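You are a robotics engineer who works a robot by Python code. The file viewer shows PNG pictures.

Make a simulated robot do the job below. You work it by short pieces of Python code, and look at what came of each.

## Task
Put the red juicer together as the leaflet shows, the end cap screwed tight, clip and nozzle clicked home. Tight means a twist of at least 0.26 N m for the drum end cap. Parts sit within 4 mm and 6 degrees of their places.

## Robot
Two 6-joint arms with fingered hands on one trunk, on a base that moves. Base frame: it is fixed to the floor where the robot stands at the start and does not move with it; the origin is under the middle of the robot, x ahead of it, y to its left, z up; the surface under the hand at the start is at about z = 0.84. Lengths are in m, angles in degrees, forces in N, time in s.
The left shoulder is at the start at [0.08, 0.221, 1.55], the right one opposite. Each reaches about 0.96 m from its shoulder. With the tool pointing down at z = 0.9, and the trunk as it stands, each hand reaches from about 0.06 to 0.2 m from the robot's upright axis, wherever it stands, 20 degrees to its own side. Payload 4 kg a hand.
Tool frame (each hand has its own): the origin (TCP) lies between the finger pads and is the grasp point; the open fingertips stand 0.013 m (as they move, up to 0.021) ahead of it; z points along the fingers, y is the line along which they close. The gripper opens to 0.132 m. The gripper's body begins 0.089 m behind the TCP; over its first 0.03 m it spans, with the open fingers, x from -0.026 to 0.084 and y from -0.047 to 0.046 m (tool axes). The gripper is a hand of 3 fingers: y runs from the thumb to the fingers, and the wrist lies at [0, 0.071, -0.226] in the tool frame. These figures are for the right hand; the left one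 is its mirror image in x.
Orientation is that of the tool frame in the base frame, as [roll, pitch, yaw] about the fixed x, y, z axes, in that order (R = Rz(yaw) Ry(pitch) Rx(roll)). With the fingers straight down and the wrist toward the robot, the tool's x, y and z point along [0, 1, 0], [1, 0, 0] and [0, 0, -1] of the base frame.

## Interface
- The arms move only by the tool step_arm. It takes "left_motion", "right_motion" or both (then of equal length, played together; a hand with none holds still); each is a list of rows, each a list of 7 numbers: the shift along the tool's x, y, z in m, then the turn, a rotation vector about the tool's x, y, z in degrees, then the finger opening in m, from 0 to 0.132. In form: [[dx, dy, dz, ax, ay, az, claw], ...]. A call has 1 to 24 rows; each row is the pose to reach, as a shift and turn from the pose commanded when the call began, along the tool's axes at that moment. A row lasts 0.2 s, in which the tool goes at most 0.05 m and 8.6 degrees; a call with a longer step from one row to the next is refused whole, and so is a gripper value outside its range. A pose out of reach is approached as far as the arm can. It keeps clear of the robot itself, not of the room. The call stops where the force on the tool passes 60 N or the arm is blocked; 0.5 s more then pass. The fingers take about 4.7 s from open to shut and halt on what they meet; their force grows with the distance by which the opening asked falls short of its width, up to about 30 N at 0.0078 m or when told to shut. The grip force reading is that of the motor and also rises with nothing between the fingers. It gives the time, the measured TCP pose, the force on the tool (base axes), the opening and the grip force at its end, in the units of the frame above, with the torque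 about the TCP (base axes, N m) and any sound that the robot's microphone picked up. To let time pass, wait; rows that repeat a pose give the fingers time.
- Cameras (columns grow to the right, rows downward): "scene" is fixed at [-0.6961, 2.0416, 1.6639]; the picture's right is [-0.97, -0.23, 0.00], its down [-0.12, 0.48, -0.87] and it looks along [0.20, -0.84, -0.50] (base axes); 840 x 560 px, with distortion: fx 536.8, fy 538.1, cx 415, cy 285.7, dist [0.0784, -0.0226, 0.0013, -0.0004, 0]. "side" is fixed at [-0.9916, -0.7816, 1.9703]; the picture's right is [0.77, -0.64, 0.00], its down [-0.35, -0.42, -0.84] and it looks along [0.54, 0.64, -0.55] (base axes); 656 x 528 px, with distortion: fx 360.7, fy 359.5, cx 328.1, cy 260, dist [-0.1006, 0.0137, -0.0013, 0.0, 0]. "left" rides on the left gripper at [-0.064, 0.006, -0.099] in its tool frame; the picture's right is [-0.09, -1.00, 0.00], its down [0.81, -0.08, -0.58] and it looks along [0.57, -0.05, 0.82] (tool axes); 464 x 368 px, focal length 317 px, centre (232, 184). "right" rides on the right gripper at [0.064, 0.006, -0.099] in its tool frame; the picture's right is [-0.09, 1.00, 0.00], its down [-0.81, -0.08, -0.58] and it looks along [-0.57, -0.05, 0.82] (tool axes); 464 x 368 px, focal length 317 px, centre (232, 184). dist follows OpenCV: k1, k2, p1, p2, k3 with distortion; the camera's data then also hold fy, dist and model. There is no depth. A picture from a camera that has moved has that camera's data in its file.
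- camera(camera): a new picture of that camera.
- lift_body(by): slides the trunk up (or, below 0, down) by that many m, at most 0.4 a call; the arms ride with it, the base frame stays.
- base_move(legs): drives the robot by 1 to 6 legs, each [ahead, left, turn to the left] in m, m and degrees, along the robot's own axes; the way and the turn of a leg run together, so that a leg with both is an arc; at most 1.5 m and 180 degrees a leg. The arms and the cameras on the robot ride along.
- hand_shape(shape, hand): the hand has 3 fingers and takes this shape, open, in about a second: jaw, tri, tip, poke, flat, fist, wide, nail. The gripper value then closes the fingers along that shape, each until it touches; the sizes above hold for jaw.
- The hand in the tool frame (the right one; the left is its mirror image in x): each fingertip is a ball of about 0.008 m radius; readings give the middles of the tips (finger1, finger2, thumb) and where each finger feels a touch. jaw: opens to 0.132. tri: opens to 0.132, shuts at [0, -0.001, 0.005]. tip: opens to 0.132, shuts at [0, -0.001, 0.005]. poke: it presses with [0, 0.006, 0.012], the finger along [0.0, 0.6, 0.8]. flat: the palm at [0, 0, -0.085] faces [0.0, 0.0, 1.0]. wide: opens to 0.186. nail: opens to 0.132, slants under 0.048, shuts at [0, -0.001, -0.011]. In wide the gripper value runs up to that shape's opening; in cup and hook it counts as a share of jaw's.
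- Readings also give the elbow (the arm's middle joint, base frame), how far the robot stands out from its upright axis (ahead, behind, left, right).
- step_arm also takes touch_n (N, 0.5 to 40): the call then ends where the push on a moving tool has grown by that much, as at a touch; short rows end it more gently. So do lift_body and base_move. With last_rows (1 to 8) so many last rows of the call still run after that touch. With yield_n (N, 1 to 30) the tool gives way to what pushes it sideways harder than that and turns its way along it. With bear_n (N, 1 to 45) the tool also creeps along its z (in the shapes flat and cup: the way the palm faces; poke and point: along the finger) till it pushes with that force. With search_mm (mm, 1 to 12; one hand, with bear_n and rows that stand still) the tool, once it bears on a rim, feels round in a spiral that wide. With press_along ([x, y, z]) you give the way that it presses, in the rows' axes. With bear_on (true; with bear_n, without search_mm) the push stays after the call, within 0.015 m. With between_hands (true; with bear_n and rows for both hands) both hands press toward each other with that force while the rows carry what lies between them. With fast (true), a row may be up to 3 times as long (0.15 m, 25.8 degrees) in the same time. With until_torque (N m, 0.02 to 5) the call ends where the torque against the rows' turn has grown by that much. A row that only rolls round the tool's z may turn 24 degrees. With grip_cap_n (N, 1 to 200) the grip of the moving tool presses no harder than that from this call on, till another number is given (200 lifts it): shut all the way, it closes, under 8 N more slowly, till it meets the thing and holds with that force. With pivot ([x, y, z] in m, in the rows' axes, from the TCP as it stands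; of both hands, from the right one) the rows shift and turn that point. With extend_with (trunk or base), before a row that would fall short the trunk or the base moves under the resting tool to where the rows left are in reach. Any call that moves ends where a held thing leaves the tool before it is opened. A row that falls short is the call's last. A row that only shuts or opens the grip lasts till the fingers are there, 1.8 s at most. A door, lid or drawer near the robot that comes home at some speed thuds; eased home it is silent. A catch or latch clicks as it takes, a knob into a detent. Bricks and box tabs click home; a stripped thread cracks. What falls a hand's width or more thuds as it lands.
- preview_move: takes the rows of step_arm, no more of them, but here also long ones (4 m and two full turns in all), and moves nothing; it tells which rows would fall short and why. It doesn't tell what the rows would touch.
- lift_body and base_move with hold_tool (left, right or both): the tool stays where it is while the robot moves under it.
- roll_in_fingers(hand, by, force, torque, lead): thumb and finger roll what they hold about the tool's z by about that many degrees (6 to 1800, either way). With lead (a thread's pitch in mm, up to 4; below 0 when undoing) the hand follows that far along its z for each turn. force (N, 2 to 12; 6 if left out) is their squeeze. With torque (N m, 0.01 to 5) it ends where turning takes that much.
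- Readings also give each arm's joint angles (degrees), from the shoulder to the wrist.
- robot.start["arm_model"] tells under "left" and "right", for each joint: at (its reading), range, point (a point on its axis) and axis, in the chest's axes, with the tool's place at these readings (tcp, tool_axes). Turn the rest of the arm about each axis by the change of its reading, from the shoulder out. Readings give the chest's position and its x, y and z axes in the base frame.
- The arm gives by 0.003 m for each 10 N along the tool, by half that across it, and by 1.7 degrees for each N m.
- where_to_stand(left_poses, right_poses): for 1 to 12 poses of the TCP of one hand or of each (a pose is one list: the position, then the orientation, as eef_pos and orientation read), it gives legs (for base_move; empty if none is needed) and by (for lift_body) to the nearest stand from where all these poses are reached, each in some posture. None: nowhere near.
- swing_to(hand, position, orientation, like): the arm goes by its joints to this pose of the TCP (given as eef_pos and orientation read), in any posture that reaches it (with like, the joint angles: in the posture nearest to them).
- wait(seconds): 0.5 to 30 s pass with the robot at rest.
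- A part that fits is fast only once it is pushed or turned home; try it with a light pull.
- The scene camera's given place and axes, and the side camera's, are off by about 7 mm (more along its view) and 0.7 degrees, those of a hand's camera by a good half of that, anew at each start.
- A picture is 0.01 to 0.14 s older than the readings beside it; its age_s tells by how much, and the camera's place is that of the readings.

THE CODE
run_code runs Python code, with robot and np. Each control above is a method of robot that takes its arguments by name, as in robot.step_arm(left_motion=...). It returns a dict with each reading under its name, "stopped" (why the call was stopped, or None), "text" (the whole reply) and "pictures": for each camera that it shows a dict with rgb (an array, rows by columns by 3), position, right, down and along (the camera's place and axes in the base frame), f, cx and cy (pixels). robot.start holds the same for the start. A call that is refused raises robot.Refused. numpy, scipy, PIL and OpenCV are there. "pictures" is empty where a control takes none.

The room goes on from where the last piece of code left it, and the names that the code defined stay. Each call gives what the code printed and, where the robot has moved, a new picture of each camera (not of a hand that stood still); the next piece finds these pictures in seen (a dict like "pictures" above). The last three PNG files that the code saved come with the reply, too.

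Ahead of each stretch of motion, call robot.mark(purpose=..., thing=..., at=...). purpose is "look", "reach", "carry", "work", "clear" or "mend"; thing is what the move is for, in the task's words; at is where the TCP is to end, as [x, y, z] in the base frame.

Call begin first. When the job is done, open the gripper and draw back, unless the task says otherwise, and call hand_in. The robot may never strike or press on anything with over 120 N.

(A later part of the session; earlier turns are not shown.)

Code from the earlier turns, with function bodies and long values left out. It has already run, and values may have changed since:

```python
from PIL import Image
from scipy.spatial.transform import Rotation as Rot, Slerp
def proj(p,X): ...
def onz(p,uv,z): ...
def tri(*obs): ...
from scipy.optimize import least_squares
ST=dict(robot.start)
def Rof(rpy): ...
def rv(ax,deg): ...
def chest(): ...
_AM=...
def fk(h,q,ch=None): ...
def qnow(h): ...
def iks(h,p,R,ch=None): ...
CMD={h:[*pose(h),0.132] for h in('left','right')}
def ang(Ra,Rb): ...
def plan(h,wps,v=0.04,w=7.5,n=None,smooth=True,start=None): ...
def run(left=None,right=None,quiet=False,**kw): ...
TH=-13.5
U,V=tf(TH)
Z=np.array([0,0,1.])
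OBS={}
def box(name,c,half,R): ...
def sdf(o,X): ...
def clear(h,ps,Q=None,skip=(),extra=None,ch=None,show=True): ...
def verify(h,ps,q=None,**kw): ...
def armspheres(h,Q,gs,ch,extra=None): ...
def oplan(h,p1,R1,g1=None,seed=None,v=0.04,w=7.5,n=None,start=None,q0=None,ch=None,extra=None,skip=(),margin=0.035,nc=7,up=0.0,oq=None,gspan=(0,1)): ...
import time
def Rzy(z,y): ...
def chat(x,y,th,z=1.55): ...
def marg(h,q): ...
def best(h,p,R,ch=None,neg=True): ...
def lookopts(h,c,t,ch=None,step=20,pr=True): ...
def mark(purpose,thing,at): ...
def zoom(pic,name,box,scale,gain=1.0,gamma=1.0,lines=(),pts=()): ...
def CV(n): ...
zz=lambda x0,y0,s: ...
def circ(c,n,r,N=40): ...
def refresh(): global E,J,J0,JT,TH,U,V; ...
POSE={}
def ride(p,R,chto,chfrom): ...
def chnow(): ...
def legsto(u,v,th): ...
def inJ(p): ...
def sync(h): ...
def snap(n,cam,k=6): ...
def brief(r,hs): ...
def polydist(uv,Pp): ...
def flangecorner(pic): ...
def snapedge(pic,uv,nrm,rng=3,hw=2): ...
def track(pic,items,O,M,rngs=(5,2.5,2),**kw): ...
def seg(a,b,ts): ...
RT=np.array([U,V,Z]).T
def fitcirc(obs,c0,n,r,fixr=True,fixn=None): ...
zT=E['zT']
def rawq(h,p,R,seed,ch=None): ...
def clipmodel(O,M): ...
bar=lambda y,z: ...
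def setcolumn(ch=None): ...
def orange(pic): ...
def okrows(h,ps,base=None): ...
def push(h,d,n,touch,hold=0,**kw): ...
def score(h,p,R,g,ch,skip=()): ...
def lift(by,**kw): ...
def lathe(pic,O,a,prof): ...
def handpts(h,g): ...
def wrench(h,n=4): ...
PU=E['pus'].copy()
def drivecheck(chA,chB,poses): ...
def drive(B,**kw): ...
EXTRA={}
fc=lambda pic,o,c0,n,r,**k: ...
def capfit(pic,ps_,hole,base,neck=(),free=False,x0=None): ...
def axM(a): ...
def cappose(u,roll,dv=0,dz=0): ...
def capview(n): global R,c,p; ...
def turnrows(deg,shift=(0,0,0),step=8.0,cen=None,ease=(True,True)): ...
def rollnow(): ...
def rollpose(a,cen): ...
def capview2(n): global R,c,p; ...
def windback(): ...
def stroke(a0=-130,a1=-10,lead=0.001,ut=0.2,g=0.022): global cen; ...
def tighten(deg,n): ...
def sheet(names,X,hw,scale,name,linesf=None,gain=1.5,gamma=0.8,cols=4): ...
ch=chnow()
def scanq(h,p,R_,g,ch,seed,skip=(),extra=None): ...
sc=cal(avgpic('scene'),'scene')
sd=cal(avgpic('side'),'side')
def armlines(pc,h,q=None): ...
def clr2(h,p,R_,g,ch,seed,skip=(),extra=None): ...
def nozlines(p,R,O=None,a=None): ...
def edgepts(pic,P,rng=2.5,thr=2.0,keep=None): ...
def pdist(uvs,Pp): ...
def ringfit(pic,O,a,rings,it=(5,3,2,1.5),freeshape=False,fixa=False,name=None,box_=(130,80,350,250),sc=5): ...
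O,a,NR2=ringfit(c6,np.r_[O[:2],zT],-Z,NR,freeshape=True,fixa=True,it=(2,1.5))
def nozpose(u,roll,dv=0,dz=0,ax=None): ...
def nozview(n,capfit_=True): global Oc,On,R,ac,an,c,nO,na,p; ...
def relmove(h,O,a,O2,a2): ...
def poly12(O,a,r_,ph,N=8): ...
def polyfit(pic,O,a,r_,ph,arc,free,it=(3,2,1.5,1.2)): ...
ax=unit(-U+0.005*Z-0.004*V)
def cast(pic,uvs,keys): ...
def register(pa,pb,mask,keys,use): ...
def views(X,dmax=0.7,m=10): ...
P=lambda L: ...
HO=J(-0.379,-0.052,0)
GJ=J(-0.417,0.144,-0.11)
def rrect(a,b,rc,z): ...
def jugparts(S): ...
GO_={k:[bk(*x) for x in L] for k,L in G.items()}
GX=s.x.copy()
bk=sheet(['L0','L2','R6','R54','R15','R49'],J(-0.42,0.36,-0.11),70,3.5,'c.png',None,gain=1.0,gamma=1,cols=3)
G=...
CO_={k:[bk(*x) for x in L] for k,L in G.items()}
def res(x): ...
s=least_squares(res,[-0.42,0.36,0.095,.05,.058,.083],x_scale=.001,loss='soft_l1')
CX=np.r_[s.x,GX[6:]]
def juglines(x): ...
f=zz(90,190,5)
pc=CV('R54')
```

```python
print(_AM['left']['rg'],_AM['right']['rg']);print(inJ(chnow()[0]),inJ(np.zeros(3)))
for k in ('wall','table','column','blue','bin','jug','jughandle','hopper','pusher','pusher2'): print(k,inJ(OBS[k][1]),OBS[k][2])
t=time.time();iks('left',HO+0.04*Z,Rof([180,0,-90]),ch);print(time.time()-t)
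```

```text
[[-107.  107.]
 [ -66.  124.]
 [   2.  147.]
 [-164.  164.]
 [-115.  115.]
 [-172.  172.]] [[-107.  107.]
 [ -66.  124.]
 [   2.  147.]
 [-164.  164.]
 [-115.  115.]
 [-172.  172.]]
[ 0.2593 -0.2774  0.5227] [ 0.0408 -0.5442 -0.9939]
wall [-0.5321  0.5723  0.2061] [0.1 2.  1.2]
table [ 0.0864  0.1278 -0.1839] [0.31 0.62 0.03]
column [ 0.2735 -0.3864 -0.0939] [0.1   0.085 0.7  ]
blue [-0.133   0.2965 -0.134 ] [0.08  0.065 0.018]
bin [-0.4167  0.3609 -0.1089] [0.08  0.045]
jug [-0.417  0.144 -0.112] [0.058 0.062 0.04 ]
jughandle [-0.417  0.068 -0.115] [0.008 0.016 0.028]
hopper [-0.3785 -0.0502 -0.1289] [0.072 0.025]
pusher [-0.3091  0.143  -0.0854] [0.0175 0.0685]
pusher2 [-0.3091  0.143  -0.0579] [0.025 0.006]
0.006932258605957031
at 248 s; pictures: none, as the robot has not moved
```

```python
def jugframe(x):
    O=J(x[0],x[1],0);O[2]=zT;return O,RT@rv(Z,x[2]*1e3)
def setjug(nm,x):
    O,M=jugframe(x);box(nm,O+0.042*Z,[x[3],x[4],0.042],M);box(nm+'handle',O+M@[0,-x[4]-.014,.05],[.006,.014,.025],M)
CX[4]=0.0583;CX[5]=0.083;setjug('jug',GX);setjug('bin',CX);box('capn',J(0.16,0,-0.002),[0.033,0.022,0.022],RT)
def handlepose(O,M,th,h='left',hz=0.055,hy=0.0745):
    t=np.radians(th);z=M@[0,np.cos(t),-np.sin(t)];R_=Rzy(z,M@[-1 if h=='left' else 1,0,0]);return O+M@[0,-hy,hz]-0.004*z,R_
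def okpose(h,p,R_,g,chx,skip):
    q=best(h,p,R_,chx)
    if q is None: return -99,None
    cl=clear(h,[(p,R_,g)],[q],ch=chx,show=False,skip=('table',)+skip);d=min(v[0]-(0.05 if k=='column' else 0) for k,v in cl.items())
    return min(marg(h,q),q[2]-12,abs(q[4])-10,d*600),q
Rd=lambda yaw:Rof([180,0,TH+yaw])
BAYC=(J(0.0695,0,-0.1467),RT);BAYG=(J(0.1805,0,-0.1467),RT)
def taskscore(chx,task):
    if task=='A1': return max((okpose('left',HO+0.04*Z,Rd(y),.132,chx,('hopper',))[0],y) for y in(-150,-120,-90,-180))
    if task=='A2': return max((okpose('left',J(0.05,0,0.175),Rd(y),.132,chx,('chute',))[0],y) for y in(-180,-150,-120,-90))
    if task=='B1': return max((okpose('left',PU-0.005*Z,Rd(y),.05,chx,('pusher','pusher2'))[0],y) for y in(-120,-90,-60))
    if task=='B2': return max((okpose('left',J(0.05,0,0.29),Rd(y),.03,chx,('chute',))[0],y) for y in(-210,-180,-150,-120,-90))
    if task=='C1': return okpose('left',*handlepose(*jugframe(CX),50),.03,chx,('bin','binhandle'))[0],0
    if task=='D1': return okpose('left',*handlepose(*jugframe(GX),50),.03,chx,('jug','jughandle','hopper','pusher','pusher2'))[0],0
    if task=='C2': return min(okpose('left',*handlepose(BAYC[0]-V*d,RT,50),.012,chx,())[0] for d in(0,.14)),0
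    if task=='D2': return min(okpose('left',*handlepose(BAYG[0]-V*d,RT,50),.012,chx,())[0] for d in(0,.14)),0
def chJ(u,v,th,z): p=J(u,v,0);return chat(p[0],p[1],th,z)
RES={};t=time.time()
for u in(-0.25,-0.12,0.0,0.12):
  for v in(-0.33,-0.42,-0.51):
    for th in(TH,TH-20):
        row={}
        for z in(1.30,1.44,1.57):
            chx=chJ(u,v,th,z);setcolumn(chx)
            for k in ('A1','A2','B1','B2','C1','C2','D1','D2'):
                if (k in('A2','B2') and z<1.5) or (k=='C1' and z>1.5) or (k in('A1','B1') and z<1.5): continue
                s=taskscore(chx,k)
                if k not in row or s[0]>row[k][0]: row[k]=(round(s[0]),z,s[1])
        RES[u,v,th]=row;print(u,v,round(th),' '.join('%s:%d@%.2f'%(k,x[0],x[1]) for k,x in sorted(row.items())))
setcolumn();print(time.time()-t)
```

```text
-0.25 -0.33 -14 A1:27@1.57 A2:24@1.57 B1:-2@1.57 B2:14@1.57 C1:24@1.44 C2:-51@1.57 D1:1@1.57 D2:-99@1.30
-0.25 -0.33 -34 A1:22@1.57 A2:21@1.57 B1:-2@1.57 B2:6@1.57 C1:13@1.44 C2:-26@1.57 D1:-75@1.57 D2:-99@1.30
-0.25 -0.42 -14 A1:22@1.57 A2:25@1.57 B1:-2@1.57 B2:19@1.57 C1:8@1.30 C2:-26@1.57 D1:11@1.30 D2:-26@1.30
-0.25 -0.42 -34 A1:10@1.57 A2:21@1.57 B1:-2@1.57 B2:12@1.57 C1:22@1.44 C2:-10@1.57 D1:-31@1.57 D2:-99@1.30
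-0.25 -0.51 -14 A1:34@1.57 A2:34@1.57 B1:-99@1.57 B2:24@1.57 C1:-99@1.30 C2:-8@1.30 D1:36@1.57 D2:-3@1.30
-0.25 -0.51 -34 A1:11@1.57 A2:28@1.57 B1:-2@1.57 B2:16@1.57 C1:0@1.30 C2:5@1.30 D1:13@1.30 D2:6@1.30
-0.12 -0.33 -14 A1:-21@1.57 A2:21@1.57 B1:-2@1.57 B2:5@1.57 C1:7@1.44 C2:-99@1.30 D1:-23@1.57 D2:-51@1.57
-0.12 -0.33 -34 A1:-41@1.57 A2:17@1.57 B1:-2@1.57 B2:-99@1.57 C1:1@1.30 C2:-44@1.57 D1:-23@1.57 D2:-26@1.57
-0.12 -0.42 -14 A1:11@1.57 A2:21@1.57 B1:-2@1.57 B2:6@1.57 C1:-99@1.30 C2:-23@1.57 D1:13@1.57 D2:-25@1.30
-0.12 -0.42 -34 A1:-16@1.57 A2:18@1.57 B1:-2@1.57 B2:4@1.57 C1:5@1.44 C2:-5@1.30 D1:0@1.30 D2:-10@1.57
-0.12 -0.51 -14 A1:36@1.57 A2:25@1.57 B1:-2@1.57 B2:12@1.57 C1:-99@1.30 C2:8@1.30 D1:45@1.57 D2:-8@1.30
-0.12 -0.51 -34 A1:15@1.57 A2:19@1.57 B1:-2@1.57 B2:4@1.57 C1:-99@1.30 C2:13@1.30 D1:35@1.57 D2:4@1.30
0.0 -0.33 -14 A1:3@1.57 A2:13@1.57 B1:-2@1.57 B2:-99@1.57 C1:-6@1.30 C2:-99@1.30 D1:17@1.57 D2:-99@1.30
0.0 -0.33 -34 A1:-3@1.57 A2:6@1.57 B1:-2@1.57 B2:-99@1.57 C1:-20@1.30 C2:-99@1.30 D1:7@1.57 D2:-47@1.57
0.0 -0.42 -14 A1:23@1.57 A2:17@1.57 B1:-2@1.57 B2:3@1.57 C1:0@1.44 C2:-28@1.57 D1:27@1.57 D2:-26@1.57
0.0 -0.42 -34 A1:12@1.57 A2:13@1.57 B1:-2@1.57 B2:-99@1.57 C1:-19@1.30 C2:-29@1.44 D1:17@1.57 D2:-8@1.30
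0.0 -0.51 -14 A1:38@1.57 A2:21@1.57 B1:-2@1.57 B2:9@1.57 C1:-99@1.30 C2:13@1.44 D1:35@1.57 D2:9@1.30
0.0 -0.51 -34 A1:27@1.57 A2:19@1.57 B1:-2@1.57 B2:2@1.57 C1:-16@1.30 C2:11@1.57 D1:26@1.57 D2:12@1.30
0.12 -0.33 -14 A1:27@1.57 A2:4@1.57 B1:-2@1.57 B2:-99@1.57 C1:-10@1.44 C2:-99@1.30 D1:13@1.57 D2:-99@1.30
0.12 -0.33 -34 A1:8@1.57 A2:-99@1.57 B1:-2@1.57 B2:-99@1.57 C1:-20@1.44 C2:-99@1.30 D1:7@1.57 D2:-99@1.30
0.12 -0.42 -14 A1:36@1.57 A2:15@1.57 B1:-2@1.57 B2:-99@1.57 C1:-35@1.30 C2:-23@1.44 D1:23@1.57 D2:-28@1.57
0.12 -0.42 -34 A1:22@1.57 A2:3@1.57 B1:-2@1.57 B2:-99@1.57 C1:0@1.44 C2:-99@1.30 D1:16@1.57 D2:-31@1.44
0.12 -0.51 -14 A1:38@1.57 A2:17@1.57 B1:-99@1.57 B2:5@1.57 C1:-99@1.30 C2:18@1.44 D1:16@1.44 D2:15@1.44
0.12 -0.51 -34 A1:32@1.57 A2:13@1.57 B1:-2@1.57 B2:-99@1.57 C1:-22@1.30 C2:10@1.57 D1:15@1.57 D2:10@1.57
8.01338243484497
at 248 s; pictures: none, as the robot has not moved
```

```python
print(inJ(PU),inJ(E['pus']))
chx=chnow();B0=np.r_[chx[0][:2]-[0.005,0],0]
L=[B0+rrect(.29,.26,.13,z)@chx[1].T for z in(0.04,0.22)]
zoom(sc,'a.png',(80,190,430,420),4,gain=1.5,gamma=0.7,lines=L)
zoom(sd,'b.png',(370,230,520,490),4,gain=1.5,gamma=0.7,lines=L)
print('leg',inJ(onz(sc,(232,402),0)),inJ(onz(sc,(155,369),0)))
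```

```text
[-0.3091  0.143  -0.1517] [-0.3091  0.143  -0.018 ]
leg [-0.4984 -0.1432 -0.9939] [-0.4909  0.3513 -0.9939]
at 248 s; pictures: a.png, b.png
```

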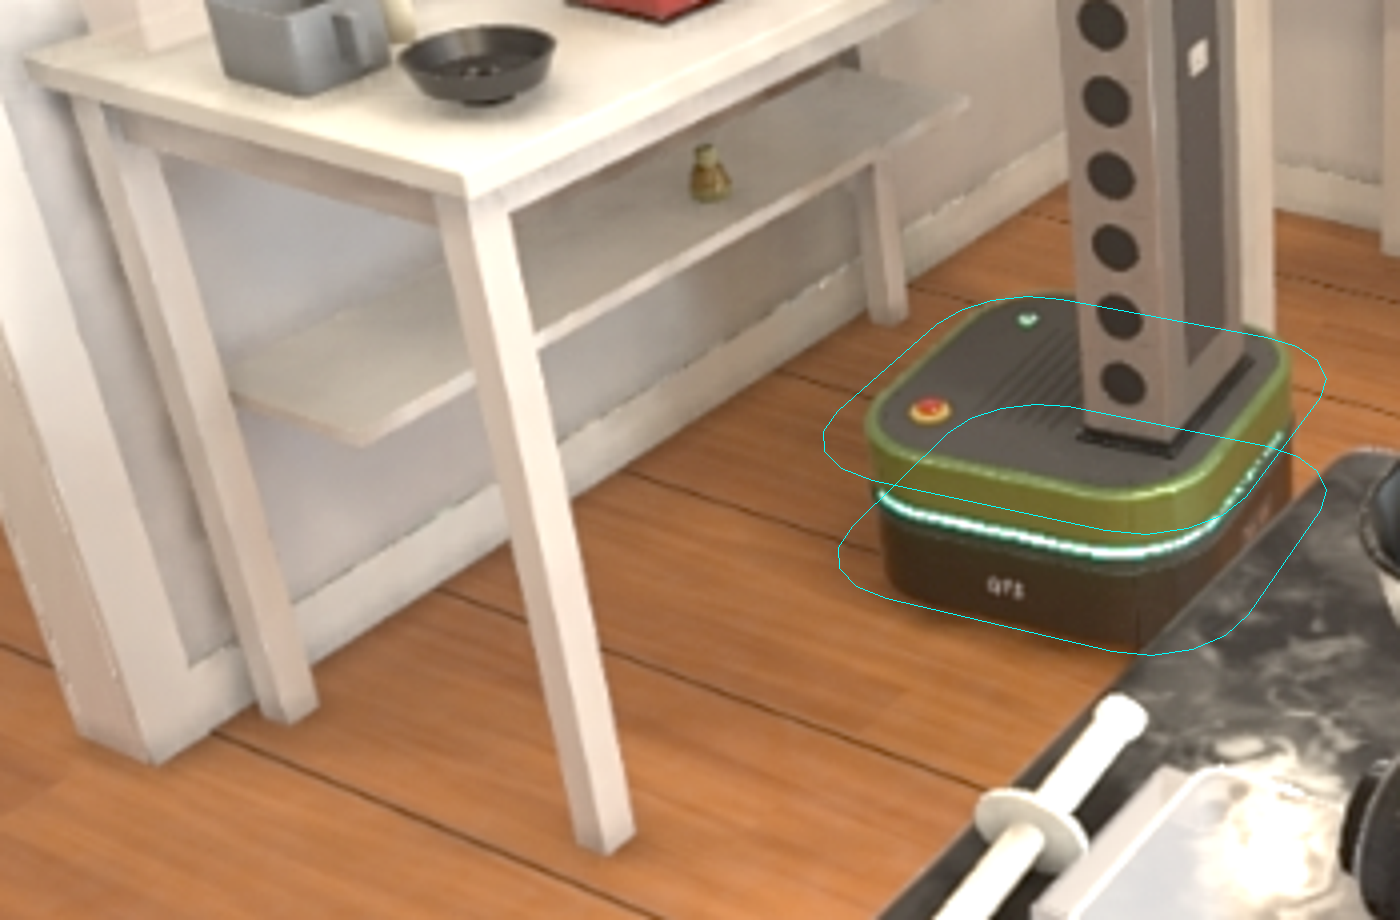

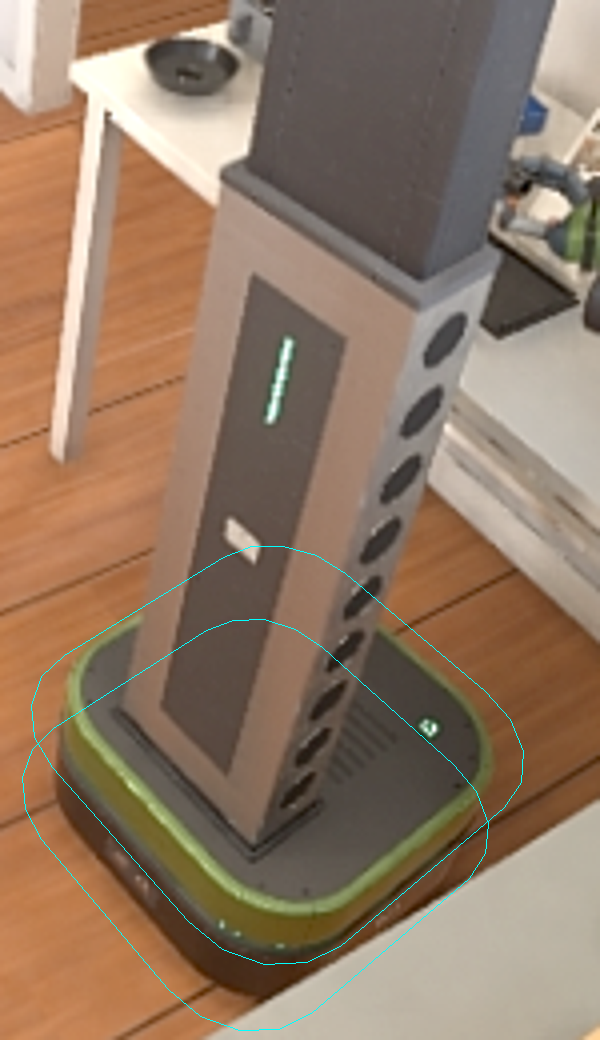

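```python
PT=E['pus'].copy()
def why(h,p,R_,g,chx,skip):
    q=best(h,p,R_,chx)
    if q is None: return None
    cl=clear(h,[(p,R_,g)],[q],ch=chx,show=False,skip=('table',)+skip);k=min(cl,key=lambda k:cl[k][0]);return q.astype(int).tolist(),k,cl[k][0],cl[k][2]
for u,v in((-0.22,-0.42),(-0.2,-0.38),(-0.17,-0.40),(-0.26,-0.43)):
    for th in(TH,TH-10):
        print('==',u,v,round(th),'leg',round(np.hypot(u+.48,v+.125),3))
        chx=chJ(u,v,th,1.56);setcolumn(chx)
        print(' A1',taskscore(chx,'A1'),'A2',taskscore(chx,'A2'),'B1',max((okpose('left',PT-0.005*Z,Rd(y),.05,chx,('pusher','pusher2'))[0],y) for y in(-150,-120,-90,-60)),'B2',taskscore(chx,'B2'))
        for z in(1.30,1.40):
            chx=chJ(u,v,th,z)
            print('  C1',z,[why('left',*handlepose(*jugframe(CX),t_),.03,chx,('bin','binhandle','pusher','pusher2')) for t_ in(45,60)])
setcolumn()
```

```text
== -0.22 -0.42 -14 leg 0.393
 A1 (16.799999999999997, -120) A2 (np.float64(25.0), -180) B1 (27.599999999999998, -60) B2 (np.float64(15.0), -180)
  C1 1.3 [([-23, 59, 23, -57, -62, -157], 'wall', 0.057, 'fing'), ([-20, 51, 45, -38, -65, -167], 'wall', 0.057, 'fing')]
  C1 1.4 [None, None]
== -0.22 -0.42 -24 leg 0.393
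 A1 (np.float64(14.0), -90) A2 (np.float64(22.0), -180) B1 (27.599999999999998, -60) B2 (np.float64(13.0), -120)
  C1 1.3 [([-13, 45, 51, -52, -70, -169], 'wall', 0.057, 'fing'), None]
  C1 1.4 [([-13, 55, 14, -64, -55, -143], 'wall', 0.057, 'fing'), ([-9, 42, 46, -41, -58, -161], 'wall', 0.057, 'fing')]
== -0.2 -0.38 -14 leg 0.379
 A1 (np.float64(13.0), -90) A2 (np.float64(22.0), -180) B1 (27.599999999999998, -60) B2 (np.float64(12.0), -120)
  C1 1.3 [([-23, 44, 53, -51, -70, -170], 'wall', 0.057, 'fing'), None]
  C1 1.4 [([-23, 50, 24, -61, -57, -149], 'wall', 0.057, 'fing'), ([-19, 41, 48, -40, -59, -162], 'wall', 0.057, 'fing')]
== -0.2 -0.38 -24 leg 0.379
 A1 (np.float64(9.0), -90) A2 (np.float64(19.0), -120) B1 (27.599999999999998, -60) B2 (np.float64(8.0), -120)
  C1 1.3 [None, None]
  C1 1.4 [([-13, 36, 50, -55, -64, -160], 'wall', 0.057, 'fing'), ([-9, 32, 63, -38, -64, -167], 'wall', 0.057, 'fing')]
== -0.17 -0.4 -14 leg 0.414
 A1 (3.599999999999999, -180) A2 (np.float64(23.0), -180) B1 (27.599999999999998, -60) B2 (np.float64(10.0), -120)
  C1 1.3 [([-20, 45, 50, -51, -67, -171], 'motor', 0.049, 'fore'), None]
  C1 1.4 [None, ([-16, 44, 42, -40, -55, -163], 'wall', 0.057, 'fing')]
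== -0.17 -0.4 -24 leg 0.414
 A1 (-16.8, -180) A2 (np.float64(22.0), -180) B1 (27.599999999999998, -60) B2 (np.float64(8.0), -120)
  C1 1.3 [None, None]
  C1 1.4 [([-10, 38, 47, -55, -60, -161], 'motor', 0.054, 'fore'), ([-5, 34, 60, -37, -60, -169], 'wall', 0.057, 'fing')]
== -0.26 -0.43 -14 leg 0.376
 A1 (21.599999999999998, -90) A2 (np.float64(25.0), -180) B1 (27.599999999999998, -60) B2 (np.float64(20.0), -180)
  C1 1.3 [None, ([-22, 60, 29, -42, -61, -159], 'wall', 0.057, 'fing')]
  C1 1.4 [None, None]
== -0.26 -0.43 -24 leg 0.376
 A1 (21.599999999999998, -90) A2 (np.float64(22.0), -180) B1 (27.599999999999998, -60) B2 (np.float64(16.0), -180)
  C1 1.3 [([-16, 52, 37, -54, -68, -161], 'wall', 0.057, 'fing'), ([-12, 47, 53, -38, -70, -167], 'wall', 0.057, 'fing')]
  C1 1.4 [None, ([-12, 50, 31, -45, -55, -153], 'wall', 0.057, 'fing')]
at 248 s; pictures: none, as the robot has not moved
```

```python
for u,v,th in((-0.21,-0.385,-22),(-0.23,-0.40,-26),(-0.25,-0.41,-30),(-0.15,-0.33,-14),(-0.18,-0.34,-14),(-0.1,-0.3,-8)):
    print('==',u,v,round(th),'leg',round(np.hypot(u+.48,v+.125),3))
    for z in(1.32,1.38,1.44):
        chx=chJ(u,v,th,z);setcolumn(chx);pC,RC=handlepose(*jugframe(CX),38)
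        print('  C1',z,[why('left',pC+d,RC,.03,chx,('bin','binhandle','pusher','pusher2')) for d in(0*Z,-0.05*RC[:,2])])
    if v<-0.38:
        chx=chJ(u,v,th,1.57)
        for y in(-150,-120,-90,-60): print('  A1',y,why('left',HO+0.04*Z,Rd(y),.132,chx,('hopper',)),'A2',why('left',J(.05,0,.175),Rd(y-30),.132,chx,('chute',)),'B2',why('left',J(.05,0,.29),Rd(y-30),.03,chx,('chute',)))
setcolumn()
```

```text
== -0.21 -0.385 -22 leg 0.375
  C1 1.32 [([-18, 40, 52, -59, -71, -167], 'motor', 0.049, 'fore'), ([-21, 44, 51, -59, -75, -168], 'motor', 0.03, 'fore')]
  C1 1.38 [([-18, 43, 37, -63, -65, -156], 'motor', 0.053, 'fore'), ([-21, 46, 37, -62, -69, -157], 'motor', 0.044, 'fore')]
  C1 1.44 [None, None]
  A1 -150 ([14, -27, 104, 40, -65, 100], 'column', 0.033, 'elbow') A2 ([-48, 22, 101, 22, -89, 152], 'clip', 0.089, 'fing') B2 ([-48, 32, 107, 22, -104, 158], 'column', 0.17, 'elbow')
  A1 -120 ([6, -31, 106, 27, -42, 137], 'column', 0.049, 'elbow') A2 None B2 None
  A1 -90 ([-7, -31, 107, -16, -38, -156], 'jughandle', 0.036, 'fing') A2 ([-56, 22, 101, -21, -88, -152], 'clip', 0.095, 'fing') B2 ([-56, 32, 107, -21, -103, -158], 'column', 0.144, 'elbow')
  A1 -60 ([-17, -28, 105, -38, -58, -109], 'jughandle', 0.033, 'fing') A2 ([-59, 26, 95, -37, -100, -127], 'clip', 0.106, 'fing') B2 ([-59, 36, 101, -39, -112, -137], 'column', 0.145, 'elbow')
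== -0.23 -0.4 -26 leg 0.372
  C1 1.32 [([-15, 42, 50, -59, -71, -166], 'motor', 0.052, 'fore'), ([-18, 46, 48, -60, -75, -166], 'motor', 0.034, 'fore')]
  C1 1.38 [([-15, 45, 33, -64, -65, -153], 'motor', 0.057, 'fore'), ([-18, 49, 32, -63, -69, -154], 'motor', 0.052, 'fore')]
  C1 1.44 [None, None]
  A1 -150 ([14, -27, 104, 40, -63, 103], 'column', 0.033, 'elbow') A2 ([-44, 24, 98, 21, -88, 152], 'clip', 0.089, 'fing') B2 ([-44, 34, 104, 22, -102, 158], 'column', 0.189, 'elbow')
  A1 -120 ([6, -31, 106, 23, -41, 143], 'column', 0.049, 'elbow') A2 None B2 None
  A1 -90 ([-7, -31, 106, -19, -39, -150], 'jughandle', 0.036, 'fing') A2 ([-52, 24, 98, -21, -88, -152], 'clip', 0.095, 'fing') B2 ([-52, 34, 104, -22, -103, -157], 'column', 0.164, 'elbow')
  A1 -60 ([-17, -28, 105, -39, -60, -107], 'jughandle', 0.033, 'fing') A2 ([-55, 28, 92, -37, -99, -126], 'clip', 0.106, 'fing') B2 ([-55, 37, 98, -39, -111, -136], 'column', 0.162, 'elbow')
== -0.25 -0.41 -30 leg 0.366
  C1 1.32 [([-12, 42, 49, -60, -72, -165], 'motor', 0.056, 'fore'), ([-15, 46, 47, -60, -76, -165], 'motor', 0.036, 'fore')]
  C1 1.38 [([-12, 46, 31, -64, -65, -152], 'wall', 0.058, 'fing'), ([-15, 50, 29, -64, -69, -152], 'motor', 0.055, 'fore')]
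  C1 1.44 [None, None]
  A1 -150 ([15, -28, 105, 39, -61, 106], 'column', 0.029, 'elbow') A2 ([-41, 25, 97, 21, -87, 153], 'clip', 0.089, 'fing') B2 ([-41, 34, 103, 21, -101, 158], 'column', 0.197, 'elbow')
  A1 -120 ([5, -31, 106, 20, -39, 149], 'column', 0.052, 'elbow') A2 None B2 None
  A1 -90 ([-7, -31, 106, -23, -41, -144], 'jughandle', 0.036, 'fing') A2 ([-49, 25, 96, -22, -87, -151], 'clip', 0.095, 'fing') B2 ([-49, 35, 102, -22, -102, -156], 'column', 0.177, 'elbow')
  A1 -60 ([-16, -27, 104, -40, -63, -104], 'jughandle', 0.033, 'fing') A2 ([-52, 29, 90, -37, -99, -125], 'clip', 0.106, 'fing') B2 ([-52, 38, 96, -39, -111, -135], 'column', 0.176, 'elbow')
== -0.15 -0.33 -14 leg 0.388
  C1 1.32 [None, None]
  C1 1.38 [([-23, 32, 57, -59, -66, -166], 'motor', 0.037, 'fore'), ([-26, 35, 57, -59, -71, -167], 'motor', 0.023, 'fore')]
  C1 1.44 [([-23, 36, 40, -65, -60, -153], 'motor', 0.049, 'fore'), ([-26, 37, 43, -63, -65, -155], 'motor', 0.042, 'fore')]
== -0.18 -0.34 -14 leg 0.369
  C1 1.32 [([-25, 36, 60, -58, -72, -171], 'motor', 0.047, 'fore'), ([-28, 39, 60, -58, -76, -171], 'motor', 0.028, 'fore')]
  C1 1.38 [([-25, 37, 48, -61, -66, -161], 'motor', 0.048, 'fore'), ([-28, 40, 48, -61, -71, -162], 'motor', 0.035, 'fore')]
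  C1 1.44 [([-25, 45, 23, -69, -59, -143], 'wall', 0.058, 'fing'), ([-28, 45, 27, -66, -64, -147], 'wall', 0.06, 'fing')]
== -0.1 -0.3 -8 leg 0.418
  C1 1.32 [None, None]
  C1 1.38 [([-25, 28, 64, -57, -64, -170], 'motor', 0.026, 'fore'), ([-29, 30, 65, -57, -70, -172], 'motor', 0.003, 'fore')]
  C1 1.44 [([-25, 30, 50, -63, -58, -159], 'motor', 0.032, 'fore'), ([-29, 31, 53, -61, -64, -161], 'motor', 0.02, 'fore')]
at 248 s; pictures: none, as the robot has not moved
```

```python
S1=(-0.22,-0.395,-22);chS=chJ(*S1,1.57);ch=chnow()
def standuv(S): p=J(S[0],S[1],0);return (float(p@U),float(p@V),S[2])
print(standuv(S1))
setcolumn(chS)
for cp in (J(0.25,-0.27,0.17),J(0.22,-0.30,0.17)):
    oo=lookopts('right',cp,J(0.06,0,0.02),ch=chS,step=20,pr=False)
    for k,(p_,R_,q_) in oo.items():
        pn,Rn_=ride(p_,R_,ch,chS);print(k,inJ(p_).round(3),q_,'now',inJ(pn).round(3),round(ang(Rn_,CMD['right'][1])))
setcolumn()
```

```text
(-0.26077106245965864, 0.14921774698354756, -22)
-180 [ 0.189 -0.184  0.117] [ 75. -28. 138.  44. -83. 163.] now [0.601 0.029 0.064] 111
-140 [ 0.186 -0.185  0.118] [  65.  -12.  130.   22. -108. -159.] now [0.599 0.027 0.065] 72
120 [ 0.192 -0.181  0.119] [ 102.  -32.  122.   93. -103.   94.] now [0.603 0.032 0.065] 170
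140 [ 0.191 -0.182  0.118] [ 95. -34. 130.  80. -90. 112.] now [0.603 0.031 0.065] 150
160 [ 0.19  -0.183  0.117] [ 85. -33. 136.  62. -82. 136.] now [0.602 0.03  0.064] 131
-180 [ 0.17  -0.207  0.118] [ 83. -35. 141.  45. -81. 161.] now [0.589 0.002 0.065] 109
-140 [ 0.167 -0.207  0.12 ] [  71.  -18.  134.   23. -106. -158.] now [0.587 0.    0.066] 71
160 [ 0.171 -0.206  0.119] [ 95. -40. 139.  64. -83. 132.] now [0.59  0.003 0.065] 129
at 248 s; pictures: none, as the robot has not moved
```

```python
X,e=tri((sc,(385,152)),(sd,(575,403)));print(inJ(X),X[2],e, inJ(onz(sd,(442,527),X[2])),inJ(onz(sc,(672,188),X[2])))
S3=(0.05,-0.56,TH);qn=qnow('right');rng=np.random.default_rng(0)
Qs=np.c_[rng.uniform(30,100,6000),rng.uniform(-50,0,6000),rng.uniform(100,135,6000),rng.uniform(10,90,6000),rng.uniform(-100,-35,6000),rng.uniform(-150,-50,6000)]
p_,R_,X_,rad,S_=armspheres('right',Qs,np.tile(handpts('right',0.055),(len(Qs),1,1)),ch)
ok=np.ones(len(Qs),bool)
for chx in (ch,chJ(*S1,1.52),chJ(*S1,1.37),chJ(*S3,1.37),chJ(0.02,-0.336,-14.5,1.52)):
    setcolumn(chx);Xc=chx[0]+(X_-ch[0])@(chx[1]@ch[1].T).T
    for k,o in OBS.items(): ok&=((sdf(o,Xc.reshape(-1,3)).reshape(Xc.shape[:2])-rad).min(1)>0.06)
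rel=(X_-ch[0])@ch[1];ok&=(rel[:,:27,1].max(1)<-0.30)&(((X_-J0)@U+rad).max(1)<0.80)
cost=np.linalg.norm(p_-CMD['right'][0],axis=1)/0.04+np.array([ang(a,CMD['right'][1]) for a in R_])/10+np.abs(Qs-qn).sum(1)/60
for i in np.argsort(np.where(ok,cost,1e9))[:8]:
    pS,RS=ride(p_[i],R_[i],chS,ch);print(ok[i],Qs[i].round(0),inJ(p_[i]).round(3),(RT.T@R_[i][:,2]).round(2),'atS1',inJ(pS).round(3),round(cost[i],1))
setcolumn()
```

```text
[ 0.7611 -0.2031 -0.1523] 0.841607725398619 [0.0198 0.0198] [ 0.839  -0.8784 -0.1523] [ 0.8229 -1.6616 -0.1523]
True [ 57.  -3. 134.  52. -96. -83.] [0.578 0.216 0.284] [-0.66  0.75  0.02] atS1 [0.215 0.003 0.338] 22.8
True [ 55.  -4. 126.  68. -87. -88.] [0.553 0.225 0.309] [-0.73  0.62  0.29] atS1 [0.193 0.019 0.362] 22.8
True [ 60. -10. 127.  77. -95. -53.] [0.58  0.201 0.308] [-0.43  0.79  0.44] atS1 [ 0.213 -0.012  0.362] 23.2
True [ 56.  -3. 114.  43. -85. -73.] [0.653 0.268 0.158] [-0.42  0.91 -0.03] atS1 [0.301 0.034 0.211] 23.4
True [ 60.  -9. 108.  56. -80. -63.] [0.656 0.247 0.129] [-0.24  0.96  0.15] atS1 [0.298 0.012 0.182] 23.4
True [ 61.  -9. 123.  65. -86. -69.] [0.615 0.224 0.263] [-0.43  0.84  0.33] atS1 [0.253 0.001 0.317] 23.4
True [  57.   -5.  135.   62.  -91. -115.] [0.537 0.183 0.286] [-0.85  0.53 -0.06] atS1 [ 0.167 -0.018  0.34 ] 23.5
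True [  55.   -1.  124.   45.  -85. -102.] [0.606 0.247 0.225] [-0.67  0.73 -0.12] atS1 [0.251 0.026 0.278] 23.7
at 248 s; pictures: none, as the robot has not moved
```

```python
box('sidetable',J(1.06,-0.9,-0.4),[0.3,0.72,0.42],RT)
N=20000;Qs=np.c_[rng.uniform(30,100,N),rng.uniform(-40,5,N),rng.uniform(90,135,N),rng.uniform(-20,90,N),rng.uniform(-100,-30,N),rng.uniform(-160,-50,N)]
p_,R_,X_,rad,S_=armspheres('right',Qs,np.tile(handpts('right',0.055),(len(Qs),1,1)),ch)
ok=np.ones(len(Qs),bool)
for chx in (ch,chJ(*S1,1.52),chJ(*S1,1.37),chJ(*S3,1.37),chJ(0.02,-0.336,-14.5,1.52)):
    setcolumn(chx);Xc=chx[0]+(X_-ch[0])@(chx[1]@ch[1].T).T
    for k,o in OBS.items(): ok&=((sdf(o,Xc.reshape(-1,3)).reshape(Xc.shape[:2])-rad).min(1)>(0.06 if k!='column' else 0.03))
rel=(X_-ch[0])@ch[1];ok&=(rel[:,:27,1].max(1)<-0.36)&(rel[:,:27,0].max(1)<0.37)
cost=np.linalg.norm(p_-CMD['right'][0],axis=1)/0.04+np.degrees(Rot.from_matrix(R_@CMD['right'][1].T).magnitude())/10+np.abs(Qs-qn).sum(1)/60
I=np.argsort(np.where(ok,cost,1e9))[:8]
for i in I:
    pS,RS=ride(p_[i],R_[i],chS,ch);print(ok[i],Qs[i].round(0),inJ(p_[i]).round(3),(RT.T@R_[i][:,2]).round(2),'atS1',inJ(pS).round(3),(RT.T@RS[:,2]).round(2),(RT.T@RS[:,0]).round(2),round(cost[i],1))
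setcolumn()
```

```text
True [  77.   -9.  109.   65.  -99. -122.] [0.62  0.119 0.138] [-0.77  0.63  0.12] atS1 [ 0.23  -0.101  0.192] [-0.57  0.81  0.12] [-0.71 -0.42 -0.57] 21.7
True [  97.  -24.  130.   15.  -95. -157.] [ 0.642 -0.083  0.005] [-0.47  0.43 -0.77] atS1 [ 0.199 -0.302  0.059] [-0.34  0.53 -0.77] [-0.54 -0.78 -0.3 ] 23.1
True [ 88. -15. 111.  70. -99. -98.] [0.663 0.092 0.155] [-0.4   0.86  0.32] atS1 [ 0.265 -0.139  0.208] [-0.16  0.94  0.32] [-0.98 -0.1  -0.18] 23.4
True [ 80. -16. 112.  81. -98. -80.] [0.647 0.119 0.205] [-0.3   0.81  0.51] atS1 [ 0.256 -0.108  0.258] [-0.08  0.86  0.51] [-0.98 -0.15  0.09] 23.4
True [ 83. -15. 114.  80. -99. -89.] [0.644 0.106 0.211] [-0.4   0.78  0.47] atS1 [ 0.25  -0.12   0.264] [-0.18  0.86  0.47] [-0.98 -0.15 -0.11] 23.5
True [  75.  -10.  121.   44.  -90. -132.] [0.657 0.121 0.113] [-0.64  0.68 -0.36] atS1 [ 0.267 -0.11   0.167] [-0.44  0.83 -0.36] [-0.45 -0.55 -0.71] 23.6
True [  76.  -15.  131.    3. -100. -153.] [ 0.674 -0.037  0.037] [-0.44  0.17 -0.88] atS1 [ 0.242 -0.266  0.09 ] [-0.38  0.28 -0.88] [-0.3  -0.94 -0.17] 23.9
True [  71.   -8.  126.   40.  -92. -134.] [0.652 0.13  0.132] [-0.64  0.62 -0.46] atS1 [ 0.264 -0.099  0.185] [-0.45  0.76 -0.46] [-0.32 -0.62 -0.71] 23.9
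at 248 s; pictures: none, as the robot has not moved
```

```python
qr=np.array([78,-13,128,20,-92,-140.]);pr_,Rr_=fk('right',qr,chest())[:2]
for chx in (ch,chJ(*S1,1.37),chJ(*S3,1.37)):
    setcolumn(chx);a,b=ride(pr_,Rr_,chx,ch);print(inJ(a));clear('right',[(a,b,0.055)],[qr],ch=chx)
setcolumn();EXTRA['right']=None
p0,R0,g0=CMD['right']
s1=plan('right',[(p0+0.032*U,R0,0.056)],n=3,start=(p0,R0,0.052));Q=verify('right',s1,skip=('capn',))
s2=oplan('right',pr_,Rr_,0.056,seed=qr,start=s1[-1],q0=Q[-1],margin=0.05)
print([inJ(x[0]).round(3).tolist() for x in s2[::2]])
mark('clear','nozzle',pr_)
r=run(right=[(p0-0.001*U,R0,0.052)])
r=run(right=s1)
c=snap('R68','right');p,R=POSE['R68']
O,a,_=ringfit(c,J(0.167,0.001,-0.0017),ax,NR2,it=(6,4,2,1.5),name='a.png',box_=(130,0,350,240),sc=4);print(inJ(O),np.degrees(RT.T@a).round(1))
```

```text
[0.6936 0.0382 0.0621]
clear {'column': (0.047, 0, 'elbow')}
[ 0.2803 -0.1986 -0.0845]
clear {'table': (0.046, 0, 'fing'), 'column': (0.047, 0, 'elbow')}
[ 0.52   -0.298  -0.0845]
clear {'column': (0.047, 0, 'elbow')}
rows 3 maxerr 0.0000 at 0 qmin [ -3. -23.  99.  55. -93. -85.] qmax [  3. -22.  99.  56. -89. -81.] end [  3. -23.  99.  55. -93. -85.] maxstep 3.0
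clear {}
rows 15 maxerr 0.0000 at 2 qmin [   6.  -20.   98.   18. -109. -140.] qmax [ 78. -11. 128.  52. -92. -87.] end [  78.  -13.  128.   20.  -92. -140.] maxstep 6.0
clear {'column': (0.043, 14, 'elbow'), 'capn': (0.031, 0, 'fing')}
[[0.233, 0.015, -0.006], [0.294, 0.054, -0.01], [0.367, 0.079, -0.009], [0.443, 0.088, -0.002], [0.519, 0.083, 0.014], [0.593, 0.069, 0.034], [0.661, 0.051, 0.053], [0.694, 0.038, 0.062]]
right pJ [ 0.1844  0.0021 -0.0043] F [-0.2  0.3 -0.2] M [-0.01  0.01  0.01] w 0.0436 gf 0.0 q [ -7. -23.  99.  57. -85. -79.]
  t 248.4 stopped None {}
right pJ [ 0.2146  0.0021 -0.0039] F [-0.5 -0.8 -0.4] M [-0.02 -0.01  0.01] w 0.0555 gf 0.0 q [  1. -24. 100.  55. -92. -84.]
  t 249.8 stopped None {}
n [17, 69, 71, 72] med 0.11
[ 0.1686  0.0006 -0.0018] [-57.3   0.2   0.9]
at 250 s; pictures: scene, right, side, a.png
```

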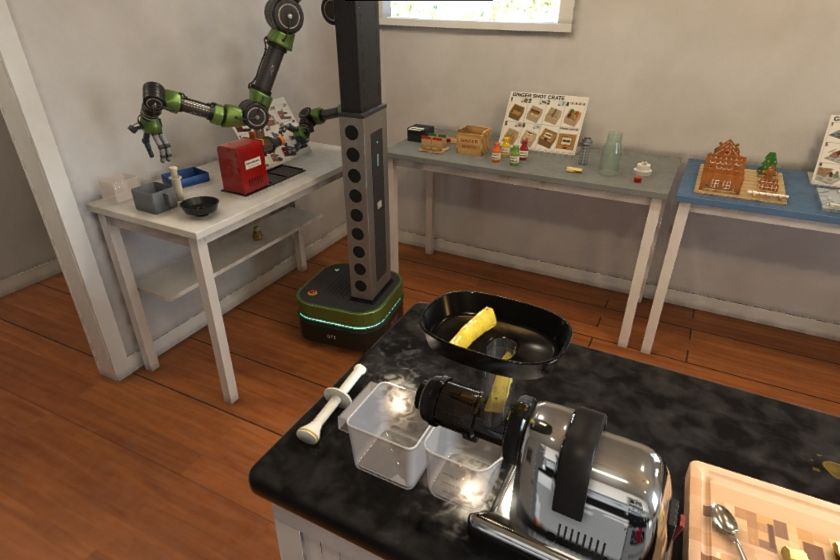

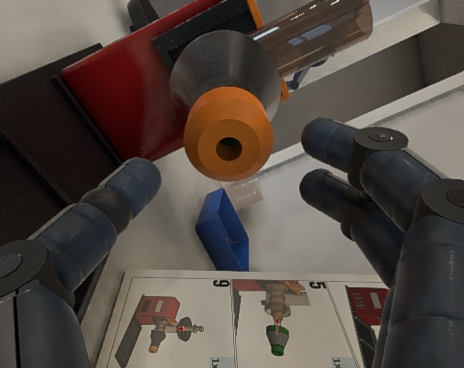

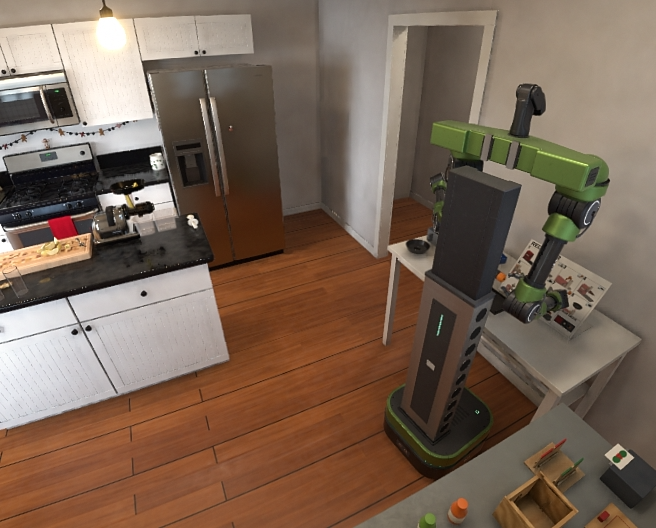

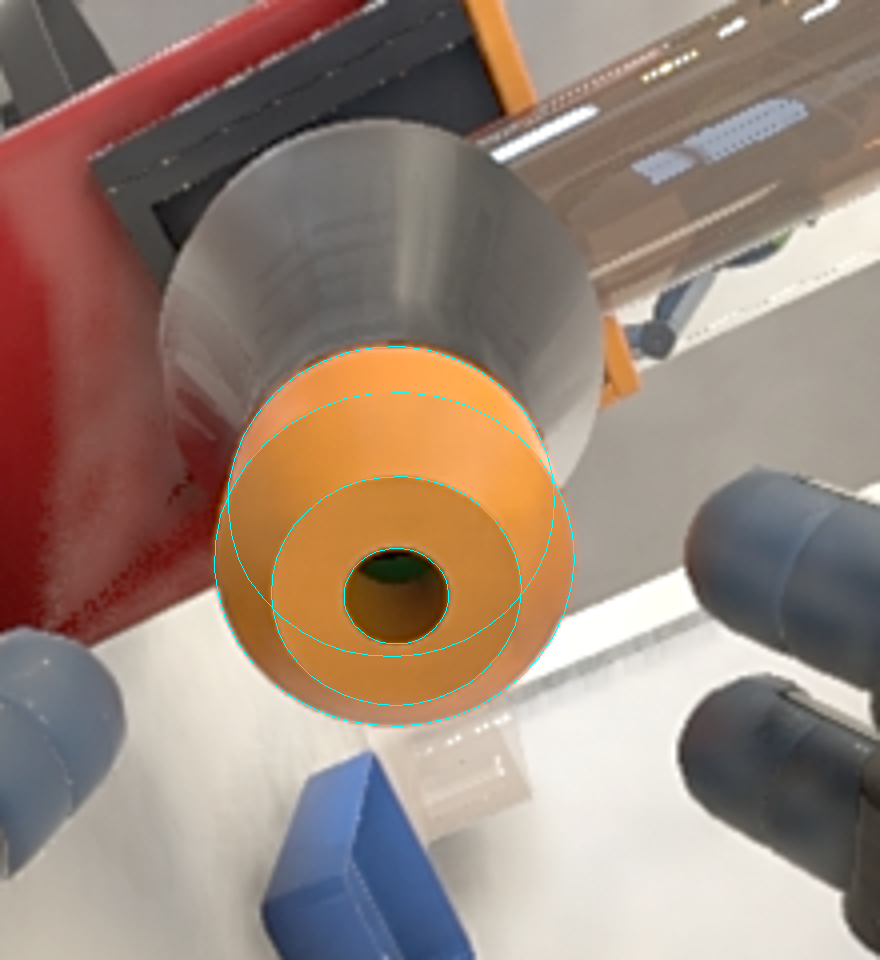

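```python
r=run(right=s2)
sync('right');sync('left');EXTRA['left']=None
drivecheck(chnow(),chJ(*S1,1.517),{h:(*CMD[h],qnow(h)) for h in('left','right')})
for h in('left','right'): print(h,inJ(ride(CMD[h][0],CMD[h][1],chJ(*S1,1.517),chnow())[0]))
print(legsto(*standuv(S1)),ST['left_shape'])
```

```text
right pJ [0.6897 0.0348 0.067 ] F [ 0.5  0.3 -0.8] M [ 0.01 -0.03 -0.01] w 0.0555 gf 0.1 q [  79.  -14.  130.   20.  -93. -141.]
  t 253.3 stopped None {}
left drive {}
right drive {}
left [-0.7412  0.1513  0.0506]
right [ 0.2762 -0.2019  0.0676]
[[-0.11454337495387754, 0.4816753719755374, -15.1]] jaw
at 253 s; pictures: scene, right, side
```

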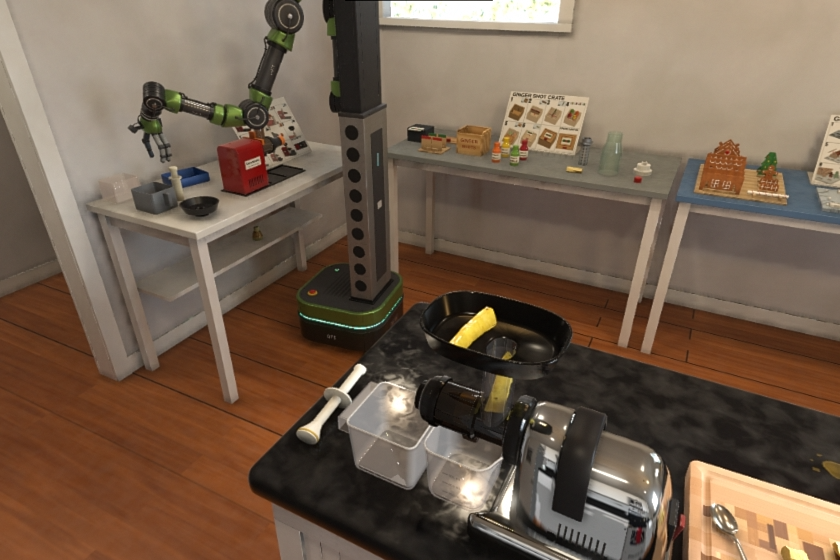

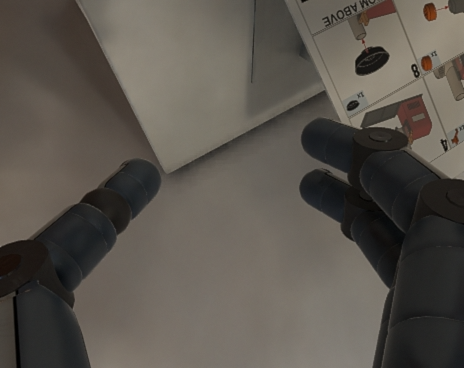

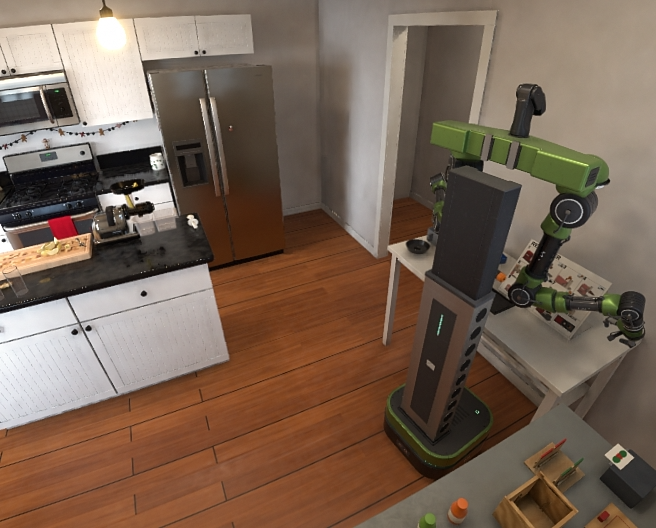

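```python
mark('reach','hopper',HO+0.04*Z)
r=drive(standuv(S1))
r=lift(0.05)
sync('left');sync('right');setcolumn();ch=chnow();print(inJ(ch[0]),ST['trunk travel left (down, up)'])
c=snap('L10','left');cR=snap('R69','right')
```

```text
left pJ [-0.7439  0.1491  0.0502] F [ 0.  -0.9  0.9] M [-0.01  0.02  0.01] w 0.0694 gf 0.0 q [ 50.  21.  91.  36. -92. 122.]
right pJ [ 0.2774 -0.1974  0.0668] F [ 0.2 -0.6 -0.3] M [ 0.01 -0.01  0.  ] w 0.0555 gf 0.1 q [  79.  -14.  130.   20.  -93. -141.]
  t 256.9 stopped None {}
[0.2102, 0.2158, -21.7] [0.2125, 0.2161, 1.517]
left pJ [-0.7422  0.1503  0.1024] F [-0.3 -0.2  0.2] M [-0.03 -0.03 -0.02] w 0.0694 gf 0.1 q [ 50.  21.  91.  36. -92. 122.]
right pJ [ 0.2789 -0.199   0.1158] F [-0.5 -0.   0.3] M [0.   0.02 0.01] w 0.0555 gf 0.1 q [  80.  -14.  130.   20.  -93. -141.]
  t 258.0 stopped None {}
[0.2118, 0.2136, 1.5654]
[-0.2215 -0.3889  0.5715] [-0.819, 0.021]
at 258 s; pictures: scene, right, left, side
```

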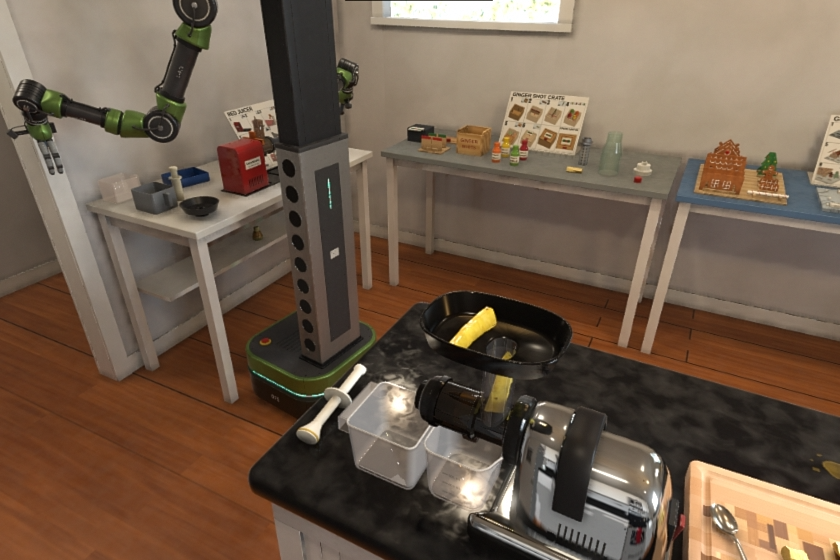

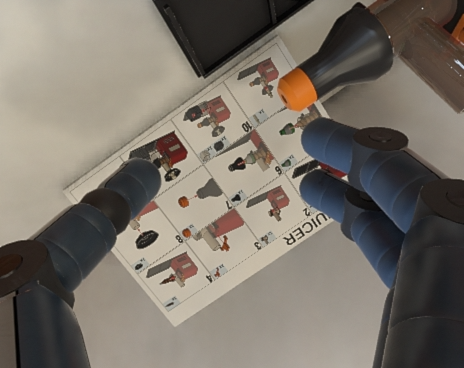

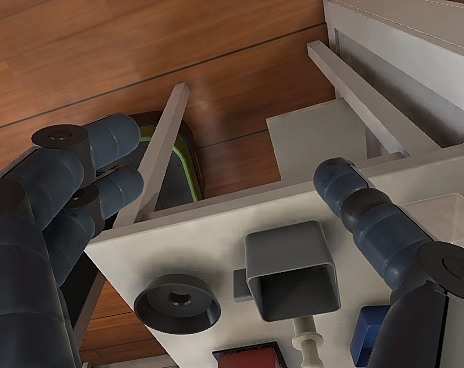

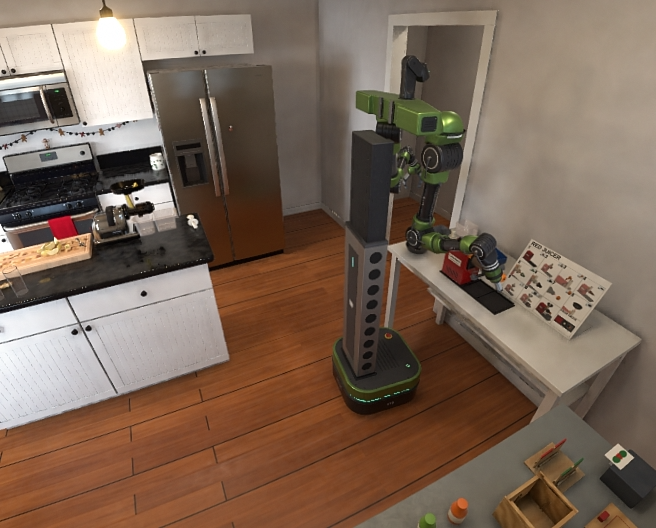

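```python
zoom(cR,'a.png',(265,0,464,125),7,gain=2.2,gamma=.7,lines=[circ(J(0.05,0,0.1135),Z,0.0213)])
im=Image.fromarray((np.clip(cR['rgb']/255*1.6,0,1)**.8*255).astype(np.uint8)).crop((40,20,360,340)).resize((1440,1440),Image.BICUBIC).rotate(145,Image.BICUBIC).crop((100,300,1400,1150));im.save('b.png')
print([inJ(onz(cR,uv,zT+z)) for uv,z in(((202,77),.011),((205,67),.005))])
```

```text
[array([ 0.247 ,  0.0643, -0.1407]), array([ 0.2357,  0.058 , -0.1467])]
at 258 s; pictures: a.png, b.png
```

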